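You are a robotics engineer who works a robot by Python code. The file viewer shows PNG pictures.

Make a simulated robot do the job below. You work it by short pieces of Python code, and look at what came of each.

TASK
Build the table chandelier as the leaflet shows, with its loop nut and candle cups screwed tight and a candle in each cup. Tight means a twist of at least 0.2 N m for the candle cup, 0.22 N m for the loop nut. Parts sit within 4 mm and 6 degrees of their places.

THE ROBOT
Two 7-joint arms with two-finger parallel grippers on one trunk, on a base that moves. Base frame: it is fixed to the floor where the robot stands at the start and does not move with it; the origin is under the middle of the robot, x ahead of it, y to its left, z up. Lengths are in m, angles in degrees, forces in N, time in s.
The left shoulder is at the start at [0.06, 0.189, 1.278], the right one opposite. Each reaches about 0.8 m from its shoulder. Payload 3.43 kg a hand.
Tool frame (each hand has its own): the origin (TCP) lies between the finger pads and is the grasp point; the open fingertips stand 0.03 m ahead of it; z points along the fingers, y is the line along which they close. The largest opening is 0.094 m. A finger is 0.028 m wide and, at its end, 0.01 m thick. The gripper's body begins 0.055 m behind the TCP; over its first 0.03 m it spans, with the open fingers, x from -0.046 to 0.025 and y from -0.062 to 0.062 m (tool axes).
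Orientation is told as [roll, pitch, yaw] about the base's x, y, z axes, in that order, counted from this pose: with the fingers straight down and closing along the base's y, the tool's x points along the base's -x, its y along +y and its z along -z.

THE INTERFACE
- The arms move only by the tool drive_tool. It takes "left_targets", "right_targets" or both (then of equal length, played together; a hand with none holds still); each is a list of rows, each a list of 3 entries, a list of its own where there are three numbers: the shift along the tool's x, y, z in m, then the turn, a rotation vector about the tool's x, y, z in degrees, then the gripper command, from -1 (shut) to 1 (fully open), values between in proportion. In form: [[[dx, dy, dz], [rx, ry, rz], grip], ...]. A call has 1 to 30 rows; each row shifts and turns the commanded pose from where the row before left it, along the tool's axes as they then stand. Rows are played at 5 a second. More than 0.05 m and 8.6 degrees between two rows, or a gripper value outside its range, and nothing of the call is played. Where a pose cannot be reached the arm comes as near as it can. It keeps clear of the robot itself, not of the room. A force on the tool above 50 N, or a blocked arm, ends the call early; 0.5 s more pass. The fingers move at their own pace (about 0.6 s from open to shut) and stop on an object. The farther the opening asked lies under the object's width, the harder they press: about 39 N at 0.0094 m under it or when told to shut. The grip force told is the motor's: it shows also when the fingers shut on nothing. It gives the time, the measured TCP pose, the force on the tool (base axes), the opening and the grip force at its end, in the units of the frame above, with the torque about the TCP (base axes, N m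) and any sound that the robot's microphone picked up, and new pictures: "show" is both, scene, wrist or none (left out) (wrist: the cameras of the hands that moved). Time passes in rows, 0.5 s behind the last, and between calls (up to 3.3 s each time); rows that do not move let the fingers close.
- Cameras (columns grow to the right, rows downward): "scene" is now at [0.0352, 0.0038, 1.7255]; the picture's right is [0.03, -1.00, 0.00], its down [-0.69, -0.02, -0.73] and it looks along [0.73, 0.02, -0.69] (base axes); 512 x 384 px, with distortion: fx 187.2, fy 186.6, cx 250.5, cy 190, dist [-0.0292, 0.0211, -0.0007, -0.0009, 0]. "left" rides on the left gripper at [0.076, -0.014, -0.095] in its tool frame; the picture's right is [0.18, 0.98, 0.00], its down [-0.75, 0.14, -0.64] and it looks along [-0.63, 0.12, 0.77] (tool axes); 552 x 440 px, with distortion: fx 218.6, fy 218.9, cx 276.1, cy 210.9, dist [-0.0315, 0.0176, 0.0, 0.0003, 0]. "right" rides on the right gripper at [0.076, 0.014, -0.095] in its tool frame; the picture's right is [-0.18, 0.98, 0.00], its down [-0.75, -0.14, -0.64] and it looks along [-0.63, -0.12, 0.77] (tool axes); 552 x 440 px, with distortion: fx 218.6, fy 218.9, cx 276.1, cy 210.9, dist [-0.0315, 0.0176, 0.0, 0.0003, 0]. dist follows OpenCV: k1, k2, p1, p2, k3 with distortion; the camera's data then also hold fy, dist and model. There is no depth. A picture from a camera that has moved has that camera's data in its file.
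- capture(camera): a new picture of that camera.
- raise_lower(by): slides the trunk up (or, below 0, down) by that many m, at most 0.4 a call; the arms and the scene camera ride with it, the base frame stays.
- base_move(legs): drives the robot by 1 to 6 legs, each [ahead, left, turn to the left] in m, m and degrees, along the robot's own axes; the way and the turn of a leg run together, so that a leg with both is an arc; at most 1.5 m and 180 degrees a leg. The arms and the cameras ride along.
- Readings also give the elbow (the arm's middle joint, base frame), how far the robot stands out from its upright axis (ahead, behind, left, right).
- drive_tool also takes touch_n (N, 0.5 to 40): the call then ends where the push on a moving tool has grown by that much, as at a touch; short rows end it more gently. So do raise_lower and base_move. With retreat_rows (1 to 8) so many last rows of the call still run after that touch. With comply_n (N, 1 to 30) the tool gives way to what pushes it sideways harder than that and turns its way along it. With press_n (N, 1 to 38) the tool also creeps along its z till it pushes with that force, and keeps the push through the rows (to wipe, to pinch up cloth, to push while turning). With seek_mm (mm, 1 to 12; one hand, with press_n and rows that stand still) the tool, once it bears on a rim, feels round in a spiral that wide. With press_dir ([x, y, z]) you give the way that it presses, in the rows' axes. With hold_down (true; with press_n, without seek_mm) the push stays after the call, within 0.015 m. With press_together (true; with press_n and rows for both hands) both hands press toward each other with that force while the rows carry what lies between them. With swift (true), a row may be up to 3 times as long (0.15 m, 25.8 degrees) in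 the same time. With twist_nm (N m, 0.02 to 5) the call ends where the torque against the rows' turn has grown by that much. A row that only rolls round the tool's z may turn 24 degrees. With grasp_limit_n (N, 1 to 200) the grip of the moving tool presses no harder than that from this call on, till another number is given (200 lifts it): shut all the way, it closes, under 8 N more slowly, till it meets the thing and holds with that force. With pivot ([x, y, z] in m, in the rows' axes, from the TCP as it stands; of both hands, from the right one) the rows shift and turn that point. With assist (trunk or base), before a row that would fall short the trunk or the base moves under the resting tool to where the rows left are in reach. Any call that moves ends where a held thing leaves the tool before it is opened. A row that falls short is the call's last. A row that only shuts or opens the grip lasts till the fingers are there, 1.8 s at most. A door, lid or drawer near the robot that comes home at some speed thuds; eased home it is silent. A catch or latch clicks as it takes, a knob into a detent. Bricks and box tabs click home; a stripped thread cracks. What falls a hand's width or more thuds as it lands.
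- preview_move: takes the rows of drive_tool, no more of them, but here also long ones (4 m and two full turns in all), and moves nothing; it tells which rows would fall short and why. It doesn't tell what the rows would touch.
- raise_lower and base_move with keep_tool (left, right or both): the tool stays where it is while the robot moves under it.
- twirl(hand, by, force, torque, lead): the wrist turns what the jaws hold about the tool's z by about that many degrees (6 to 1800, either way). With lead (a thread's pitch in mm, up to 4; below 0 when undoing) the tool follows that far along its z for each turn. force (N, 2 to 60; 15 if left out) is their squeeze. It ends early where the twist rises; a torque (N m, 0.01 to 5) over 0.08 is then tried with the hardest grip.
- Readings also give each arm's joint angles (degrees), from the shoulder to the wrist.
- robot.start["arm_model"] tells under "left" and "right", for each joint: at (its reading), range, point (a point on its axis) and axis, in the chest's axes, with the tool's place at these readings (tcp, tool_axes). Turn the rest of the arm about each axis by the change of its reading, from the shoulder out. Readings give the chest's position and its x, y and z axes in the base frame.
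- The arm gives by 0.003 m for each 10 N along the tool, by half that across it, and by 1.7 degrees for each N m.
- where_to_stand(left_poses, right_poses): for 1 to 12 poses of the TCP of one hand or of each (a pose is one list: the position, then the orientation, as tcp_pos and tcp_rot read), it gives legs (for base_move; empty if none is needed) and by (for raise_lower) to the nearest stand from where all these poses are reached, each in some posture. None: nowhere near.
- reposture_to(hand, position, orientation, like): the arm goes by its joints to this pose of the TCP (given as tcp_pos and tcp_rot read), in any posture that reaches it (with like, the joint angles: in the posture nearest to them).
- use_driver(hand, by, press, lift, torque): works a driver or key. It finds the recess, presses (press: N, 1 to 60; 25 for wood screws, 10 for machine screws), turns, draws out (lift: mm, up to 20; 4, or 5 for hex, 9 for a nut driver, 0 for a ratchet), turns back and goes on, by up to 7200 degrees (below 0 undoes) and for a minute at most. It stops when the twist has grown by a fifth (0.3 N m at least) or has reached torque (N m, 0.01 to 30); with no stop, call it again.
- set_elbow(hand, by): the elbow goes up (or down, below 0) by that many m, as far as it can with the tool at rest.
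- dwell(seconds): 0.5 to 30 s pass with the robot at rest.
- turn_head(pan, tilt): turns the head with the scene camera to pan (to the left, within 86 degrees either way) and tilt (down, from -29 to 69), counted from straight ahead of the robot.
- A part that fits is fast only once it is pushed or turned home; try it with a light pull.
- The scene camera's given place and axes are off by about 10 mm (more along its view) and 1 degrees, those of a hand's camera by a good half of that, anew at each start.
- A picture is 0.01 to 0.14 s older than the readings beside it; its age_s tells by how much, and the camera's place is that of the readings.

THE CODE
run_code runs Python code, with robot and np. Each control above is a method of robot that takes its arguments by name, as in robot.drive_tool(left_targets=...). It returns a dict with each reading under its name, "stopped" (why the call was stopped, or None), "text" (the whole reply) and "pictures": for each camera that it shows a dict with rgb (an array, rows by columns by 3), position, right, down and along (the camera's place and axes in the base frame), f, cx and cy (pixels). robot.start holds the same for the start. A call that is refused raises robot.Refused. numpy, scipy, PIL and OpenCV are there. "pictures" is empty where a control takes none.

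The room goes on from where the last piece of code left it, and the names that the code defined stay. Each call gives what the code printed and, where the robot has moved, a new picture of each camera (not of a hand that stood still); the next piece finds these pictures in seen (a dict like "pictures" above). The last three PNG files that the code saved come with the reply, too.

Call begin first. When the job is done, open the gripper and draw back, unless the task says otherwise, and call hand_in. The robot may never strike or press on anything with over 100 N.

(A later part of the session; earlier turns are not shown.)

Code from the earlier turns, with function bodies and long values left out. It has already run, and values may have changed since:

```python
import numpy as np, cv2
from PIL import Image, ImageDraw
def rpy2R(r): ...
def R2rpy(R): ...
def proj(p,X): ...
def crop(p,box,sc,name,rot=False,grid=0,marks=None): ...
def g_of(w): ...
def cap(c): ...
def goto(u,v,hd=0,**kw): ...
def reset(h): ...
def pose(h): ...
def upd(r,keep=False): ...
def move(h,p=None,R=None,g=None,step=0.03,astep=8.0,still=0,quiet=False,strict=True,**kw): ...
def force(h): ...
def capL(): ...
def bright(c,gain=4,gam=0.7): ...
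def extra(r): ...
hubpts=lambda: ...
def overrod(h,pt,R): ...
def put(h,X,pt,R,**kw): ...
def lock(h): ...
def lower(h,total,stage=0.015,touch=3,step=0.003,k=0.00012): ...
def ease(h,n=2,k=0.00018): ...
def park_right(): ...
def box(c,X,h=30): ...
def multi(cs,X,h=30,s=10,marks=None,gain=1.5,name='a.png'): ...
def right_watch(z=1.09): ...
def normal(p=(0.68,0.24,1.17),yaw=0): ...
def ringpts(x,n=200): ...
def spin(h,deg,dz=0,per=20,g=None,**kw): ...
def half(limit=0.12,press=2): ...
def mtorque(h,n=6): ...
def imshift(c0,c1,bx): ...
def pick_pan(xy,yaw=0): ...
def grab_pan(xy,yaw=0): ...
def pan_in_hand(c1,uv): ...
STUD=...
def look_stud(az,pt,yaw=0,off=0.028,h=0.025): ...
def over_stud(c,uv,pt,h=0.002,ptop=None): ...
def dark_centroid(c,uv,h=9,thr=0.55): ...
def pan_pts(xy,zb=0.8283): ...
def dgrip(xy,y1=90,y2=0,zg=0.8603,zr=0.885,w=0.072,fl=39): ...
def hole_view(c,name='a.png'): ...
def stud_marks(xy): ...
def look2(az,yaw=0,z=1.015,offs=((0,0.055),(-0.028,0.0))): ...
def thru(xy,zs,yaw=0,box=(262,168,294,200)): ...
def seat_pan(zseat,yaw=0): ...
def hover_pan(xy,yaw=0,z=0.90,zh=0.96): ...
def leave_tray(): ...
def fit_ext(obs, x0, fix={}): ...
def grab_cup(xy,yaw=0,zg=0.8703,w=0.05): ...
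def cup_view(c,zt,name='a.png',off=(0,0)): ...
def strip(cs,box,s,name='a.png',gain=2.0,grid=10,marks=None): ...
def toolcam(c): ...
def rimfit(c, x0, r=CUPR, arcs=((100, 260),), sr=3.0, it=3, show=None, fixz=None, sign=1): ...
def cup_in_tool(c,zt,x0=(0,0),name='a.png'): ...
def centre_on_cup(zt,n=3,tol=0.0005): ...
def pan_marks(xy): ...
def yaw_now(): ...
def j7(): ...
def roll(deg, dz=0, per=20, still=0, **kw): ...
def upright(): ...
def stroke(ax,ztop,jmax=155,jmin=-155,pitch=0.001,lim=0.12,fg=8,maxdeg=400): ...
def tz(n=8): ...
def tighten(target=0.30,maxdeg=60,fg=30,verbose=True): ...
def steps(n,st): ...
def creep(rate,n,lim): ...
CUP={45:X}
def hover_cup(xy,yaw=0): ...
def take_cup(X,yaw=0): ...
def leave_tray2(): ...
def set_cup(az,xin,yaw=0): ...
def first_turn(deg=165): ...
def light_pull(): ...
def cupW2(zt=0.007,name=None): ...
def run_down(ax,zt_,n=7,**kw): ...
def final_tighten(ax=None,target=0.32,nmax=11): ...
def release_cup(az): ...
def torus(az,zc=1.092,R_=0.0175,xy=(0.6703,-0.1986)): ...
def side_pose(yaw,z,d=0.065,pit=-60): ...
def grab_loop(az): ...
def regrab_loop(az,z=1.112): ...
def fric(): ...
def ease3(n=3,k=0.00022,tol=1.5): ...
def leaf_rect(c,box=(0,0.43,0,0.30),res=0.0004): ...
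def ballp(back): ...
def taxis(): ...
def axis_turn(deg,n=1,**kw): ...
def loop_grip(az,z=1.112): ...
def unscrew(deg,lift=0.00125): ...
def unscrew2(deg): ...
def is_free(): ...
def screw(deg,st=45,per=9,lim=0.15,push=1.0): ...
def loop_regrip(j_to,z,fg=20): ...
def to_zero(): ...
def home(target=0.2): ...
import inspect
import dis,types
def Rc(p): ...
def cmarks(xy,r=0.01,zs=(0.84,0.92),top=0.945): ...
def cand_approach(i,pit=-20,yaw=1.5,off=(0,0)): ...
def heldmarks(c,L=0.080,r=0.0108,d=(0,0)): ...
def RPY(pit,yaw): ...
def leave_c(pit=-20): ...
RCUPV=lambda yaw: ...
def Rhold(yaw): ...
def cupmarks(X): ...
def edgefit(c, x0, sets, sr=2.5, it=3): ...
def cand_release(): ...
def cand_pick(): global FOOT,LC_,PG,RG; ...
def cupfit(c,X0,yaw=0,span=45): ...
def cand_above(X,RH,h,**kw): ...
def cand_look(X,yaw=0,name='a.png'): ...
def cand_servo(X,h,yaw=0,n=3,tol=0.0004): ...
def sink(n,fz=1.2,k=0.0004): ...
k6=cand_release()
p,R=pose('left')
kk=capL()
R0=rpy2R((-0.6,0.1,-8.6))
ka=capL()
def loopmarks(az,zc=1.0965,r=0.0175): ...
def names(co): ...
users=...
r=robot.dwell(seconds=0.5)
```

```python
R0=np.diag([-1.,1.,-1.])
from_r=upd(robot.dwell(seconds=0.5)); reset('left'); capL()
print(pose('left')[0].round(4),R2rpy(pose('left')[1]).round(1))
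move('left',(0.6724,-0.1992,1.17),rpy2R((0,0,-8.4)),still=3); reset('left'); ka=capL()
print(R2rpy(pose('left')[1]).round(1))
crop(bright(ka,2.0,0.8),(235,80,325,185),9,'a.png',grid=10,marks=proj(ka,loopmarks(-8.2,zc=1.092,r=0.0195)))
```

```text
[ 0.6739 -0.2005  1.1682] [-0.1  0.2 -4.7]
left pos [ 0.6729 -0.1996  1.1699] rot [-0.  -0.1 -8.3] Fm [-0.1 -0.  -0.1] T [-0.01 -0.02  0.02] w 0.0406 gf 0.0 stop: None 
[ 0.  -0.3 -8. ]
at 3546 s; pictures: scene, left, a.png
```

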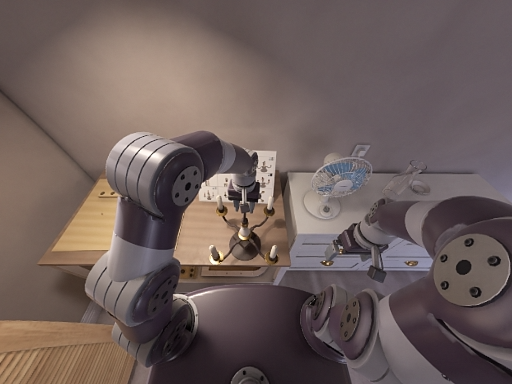

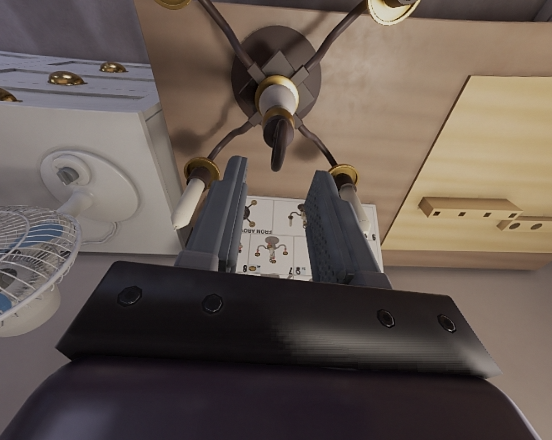

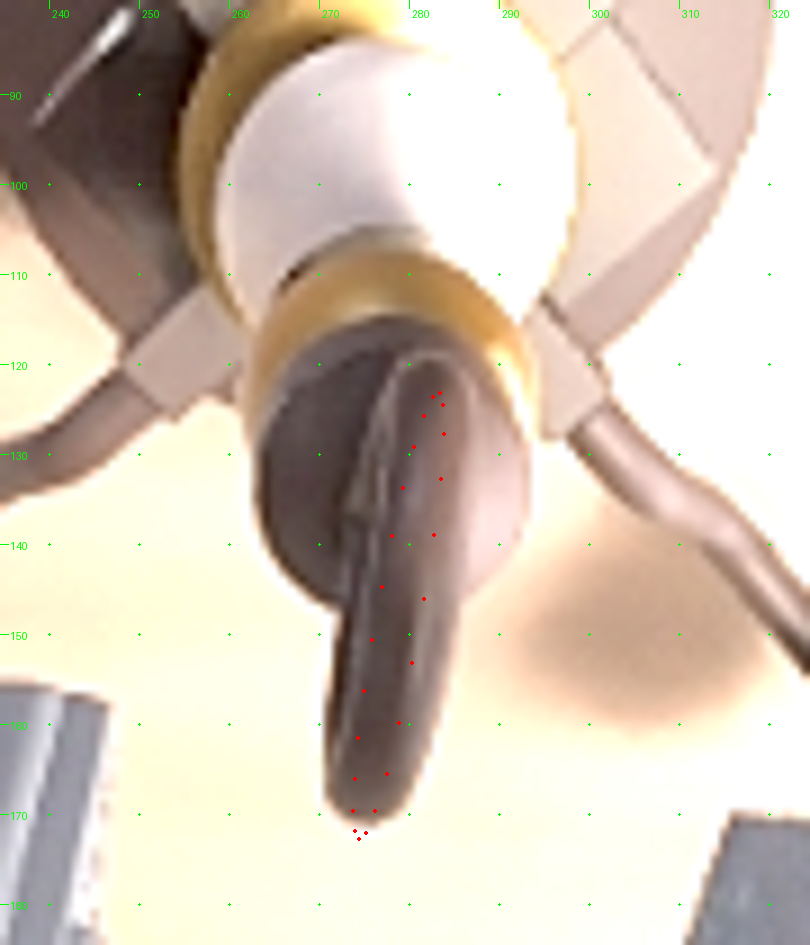

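```python
move('left',(0.67,-0.199,1.195),(0,0,-8),g=1,quiet=True)
goto(0.13,-0.20,0)
move('left',(0.47,-0.12,1.19),RPY(-25,-15),g=1,quiet=True); reset('left'); kf=capL()
# measured wick tips against their places
tips=np.array([[*STUD[a],1.0825] for a in (45,-45,-135,135)])
Image.fromarray(np.rot90(bright(kf,1.4)['rgb'],2)).resize((1104,880),Image.LANCZOS).save('a.png')
sc=cap('scene'); crop(sc,(170,110,350,270),6,'b.png')
print(force('left'),force('right'),pose('left')[0],pose('right')[0])
```

```text
base (array([ 0.135, -0.205]), -0.5) None {} F [-0.4  0.   0. ] [0.6 1.1 0.1]
[ 0.1704  0.5753 -0.2   ] [-0.7848 -0.1847  0.6   ] [ 0.4731 -0.119   1.19  ] [ 0.3504 -0.4849  1.184 ]
at 3550 s; pictures: scene, right, left, a.png, b.png
```

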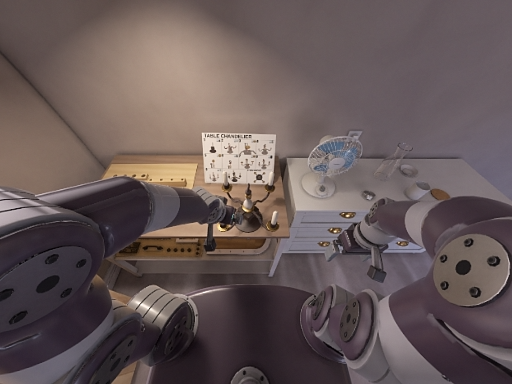

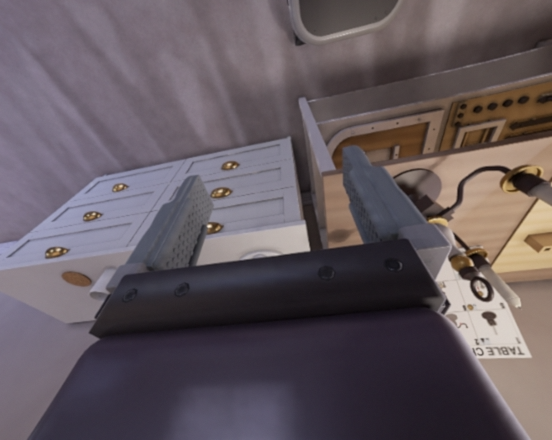

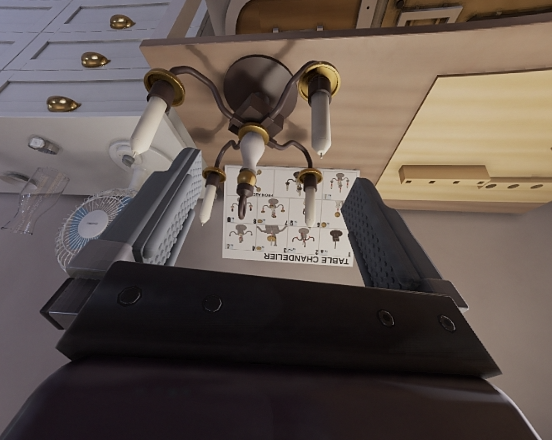

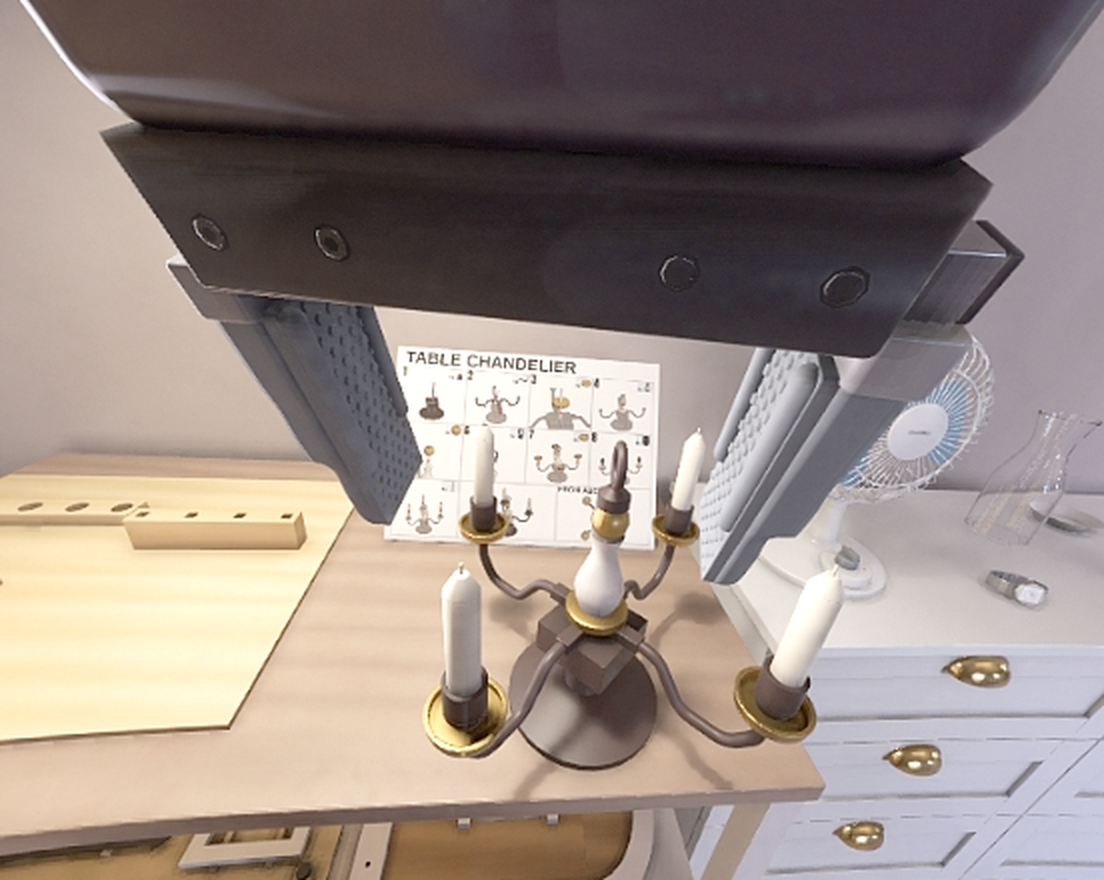

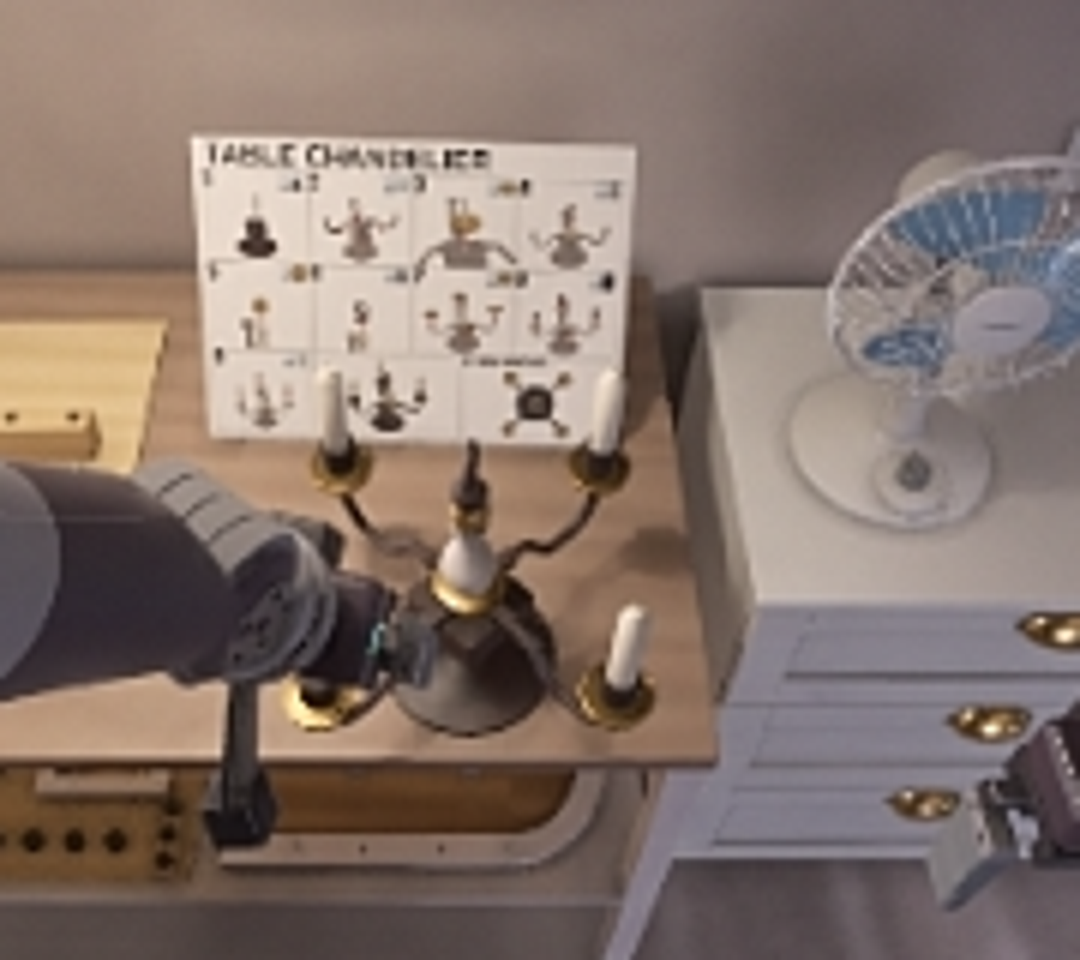

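```python
move('left',(0.46,0.08,1.20),RPY(-5,-10),g=1)
r=upd(robot.dwell(seconds=3)); print(extra(r), r['left_grip_width'], r['right_grip_width'])
sc=cap('scene'); crop(sc,(170,110,350,270),6,'b.png')
```

```text
left pos [0.4581 0.0772 1.1992] rot [  0.2  -4.9 -10.3] F [-0.1 -0.4  0.3] T [-0.01  0.03  0.01] w 0.094 gf 0.0 stop: None 
{} 0.094 0.094
at 3555 s; pictures: scene, left, b.png
```

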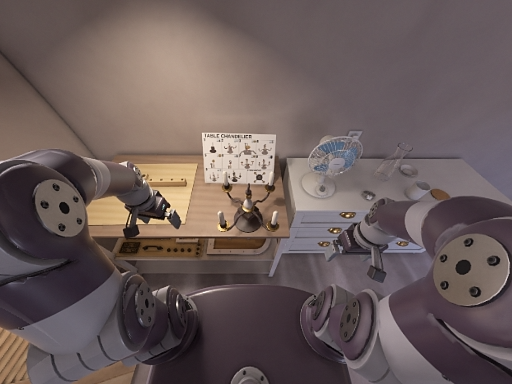

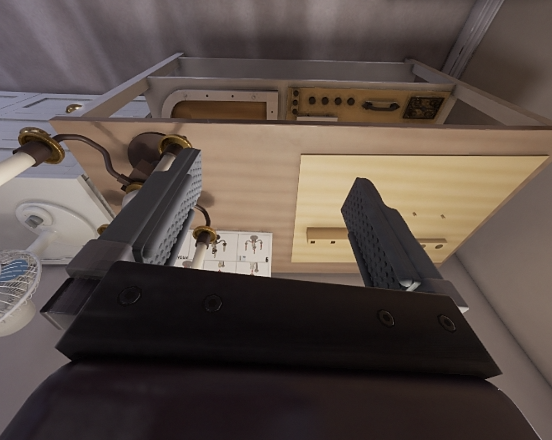

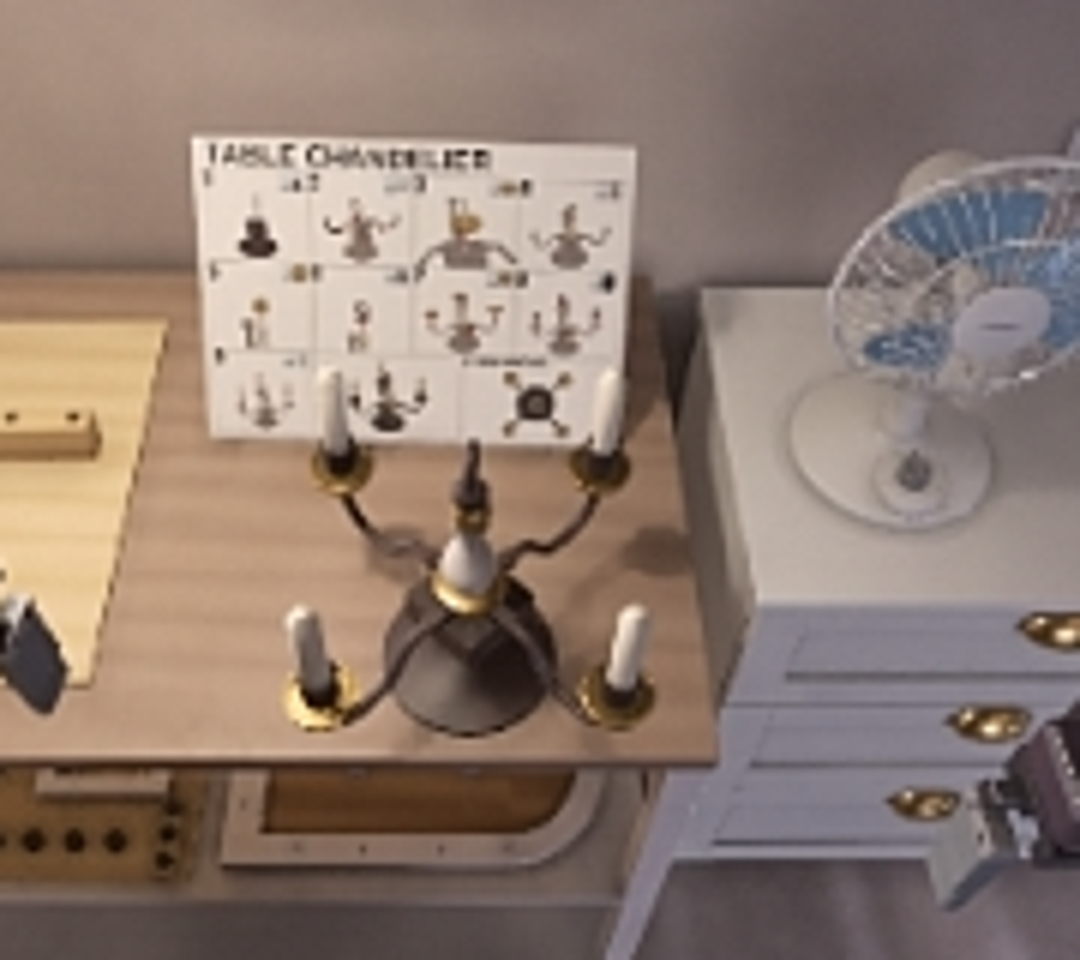

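Request:
hand_in()

```text
Handed in.
```

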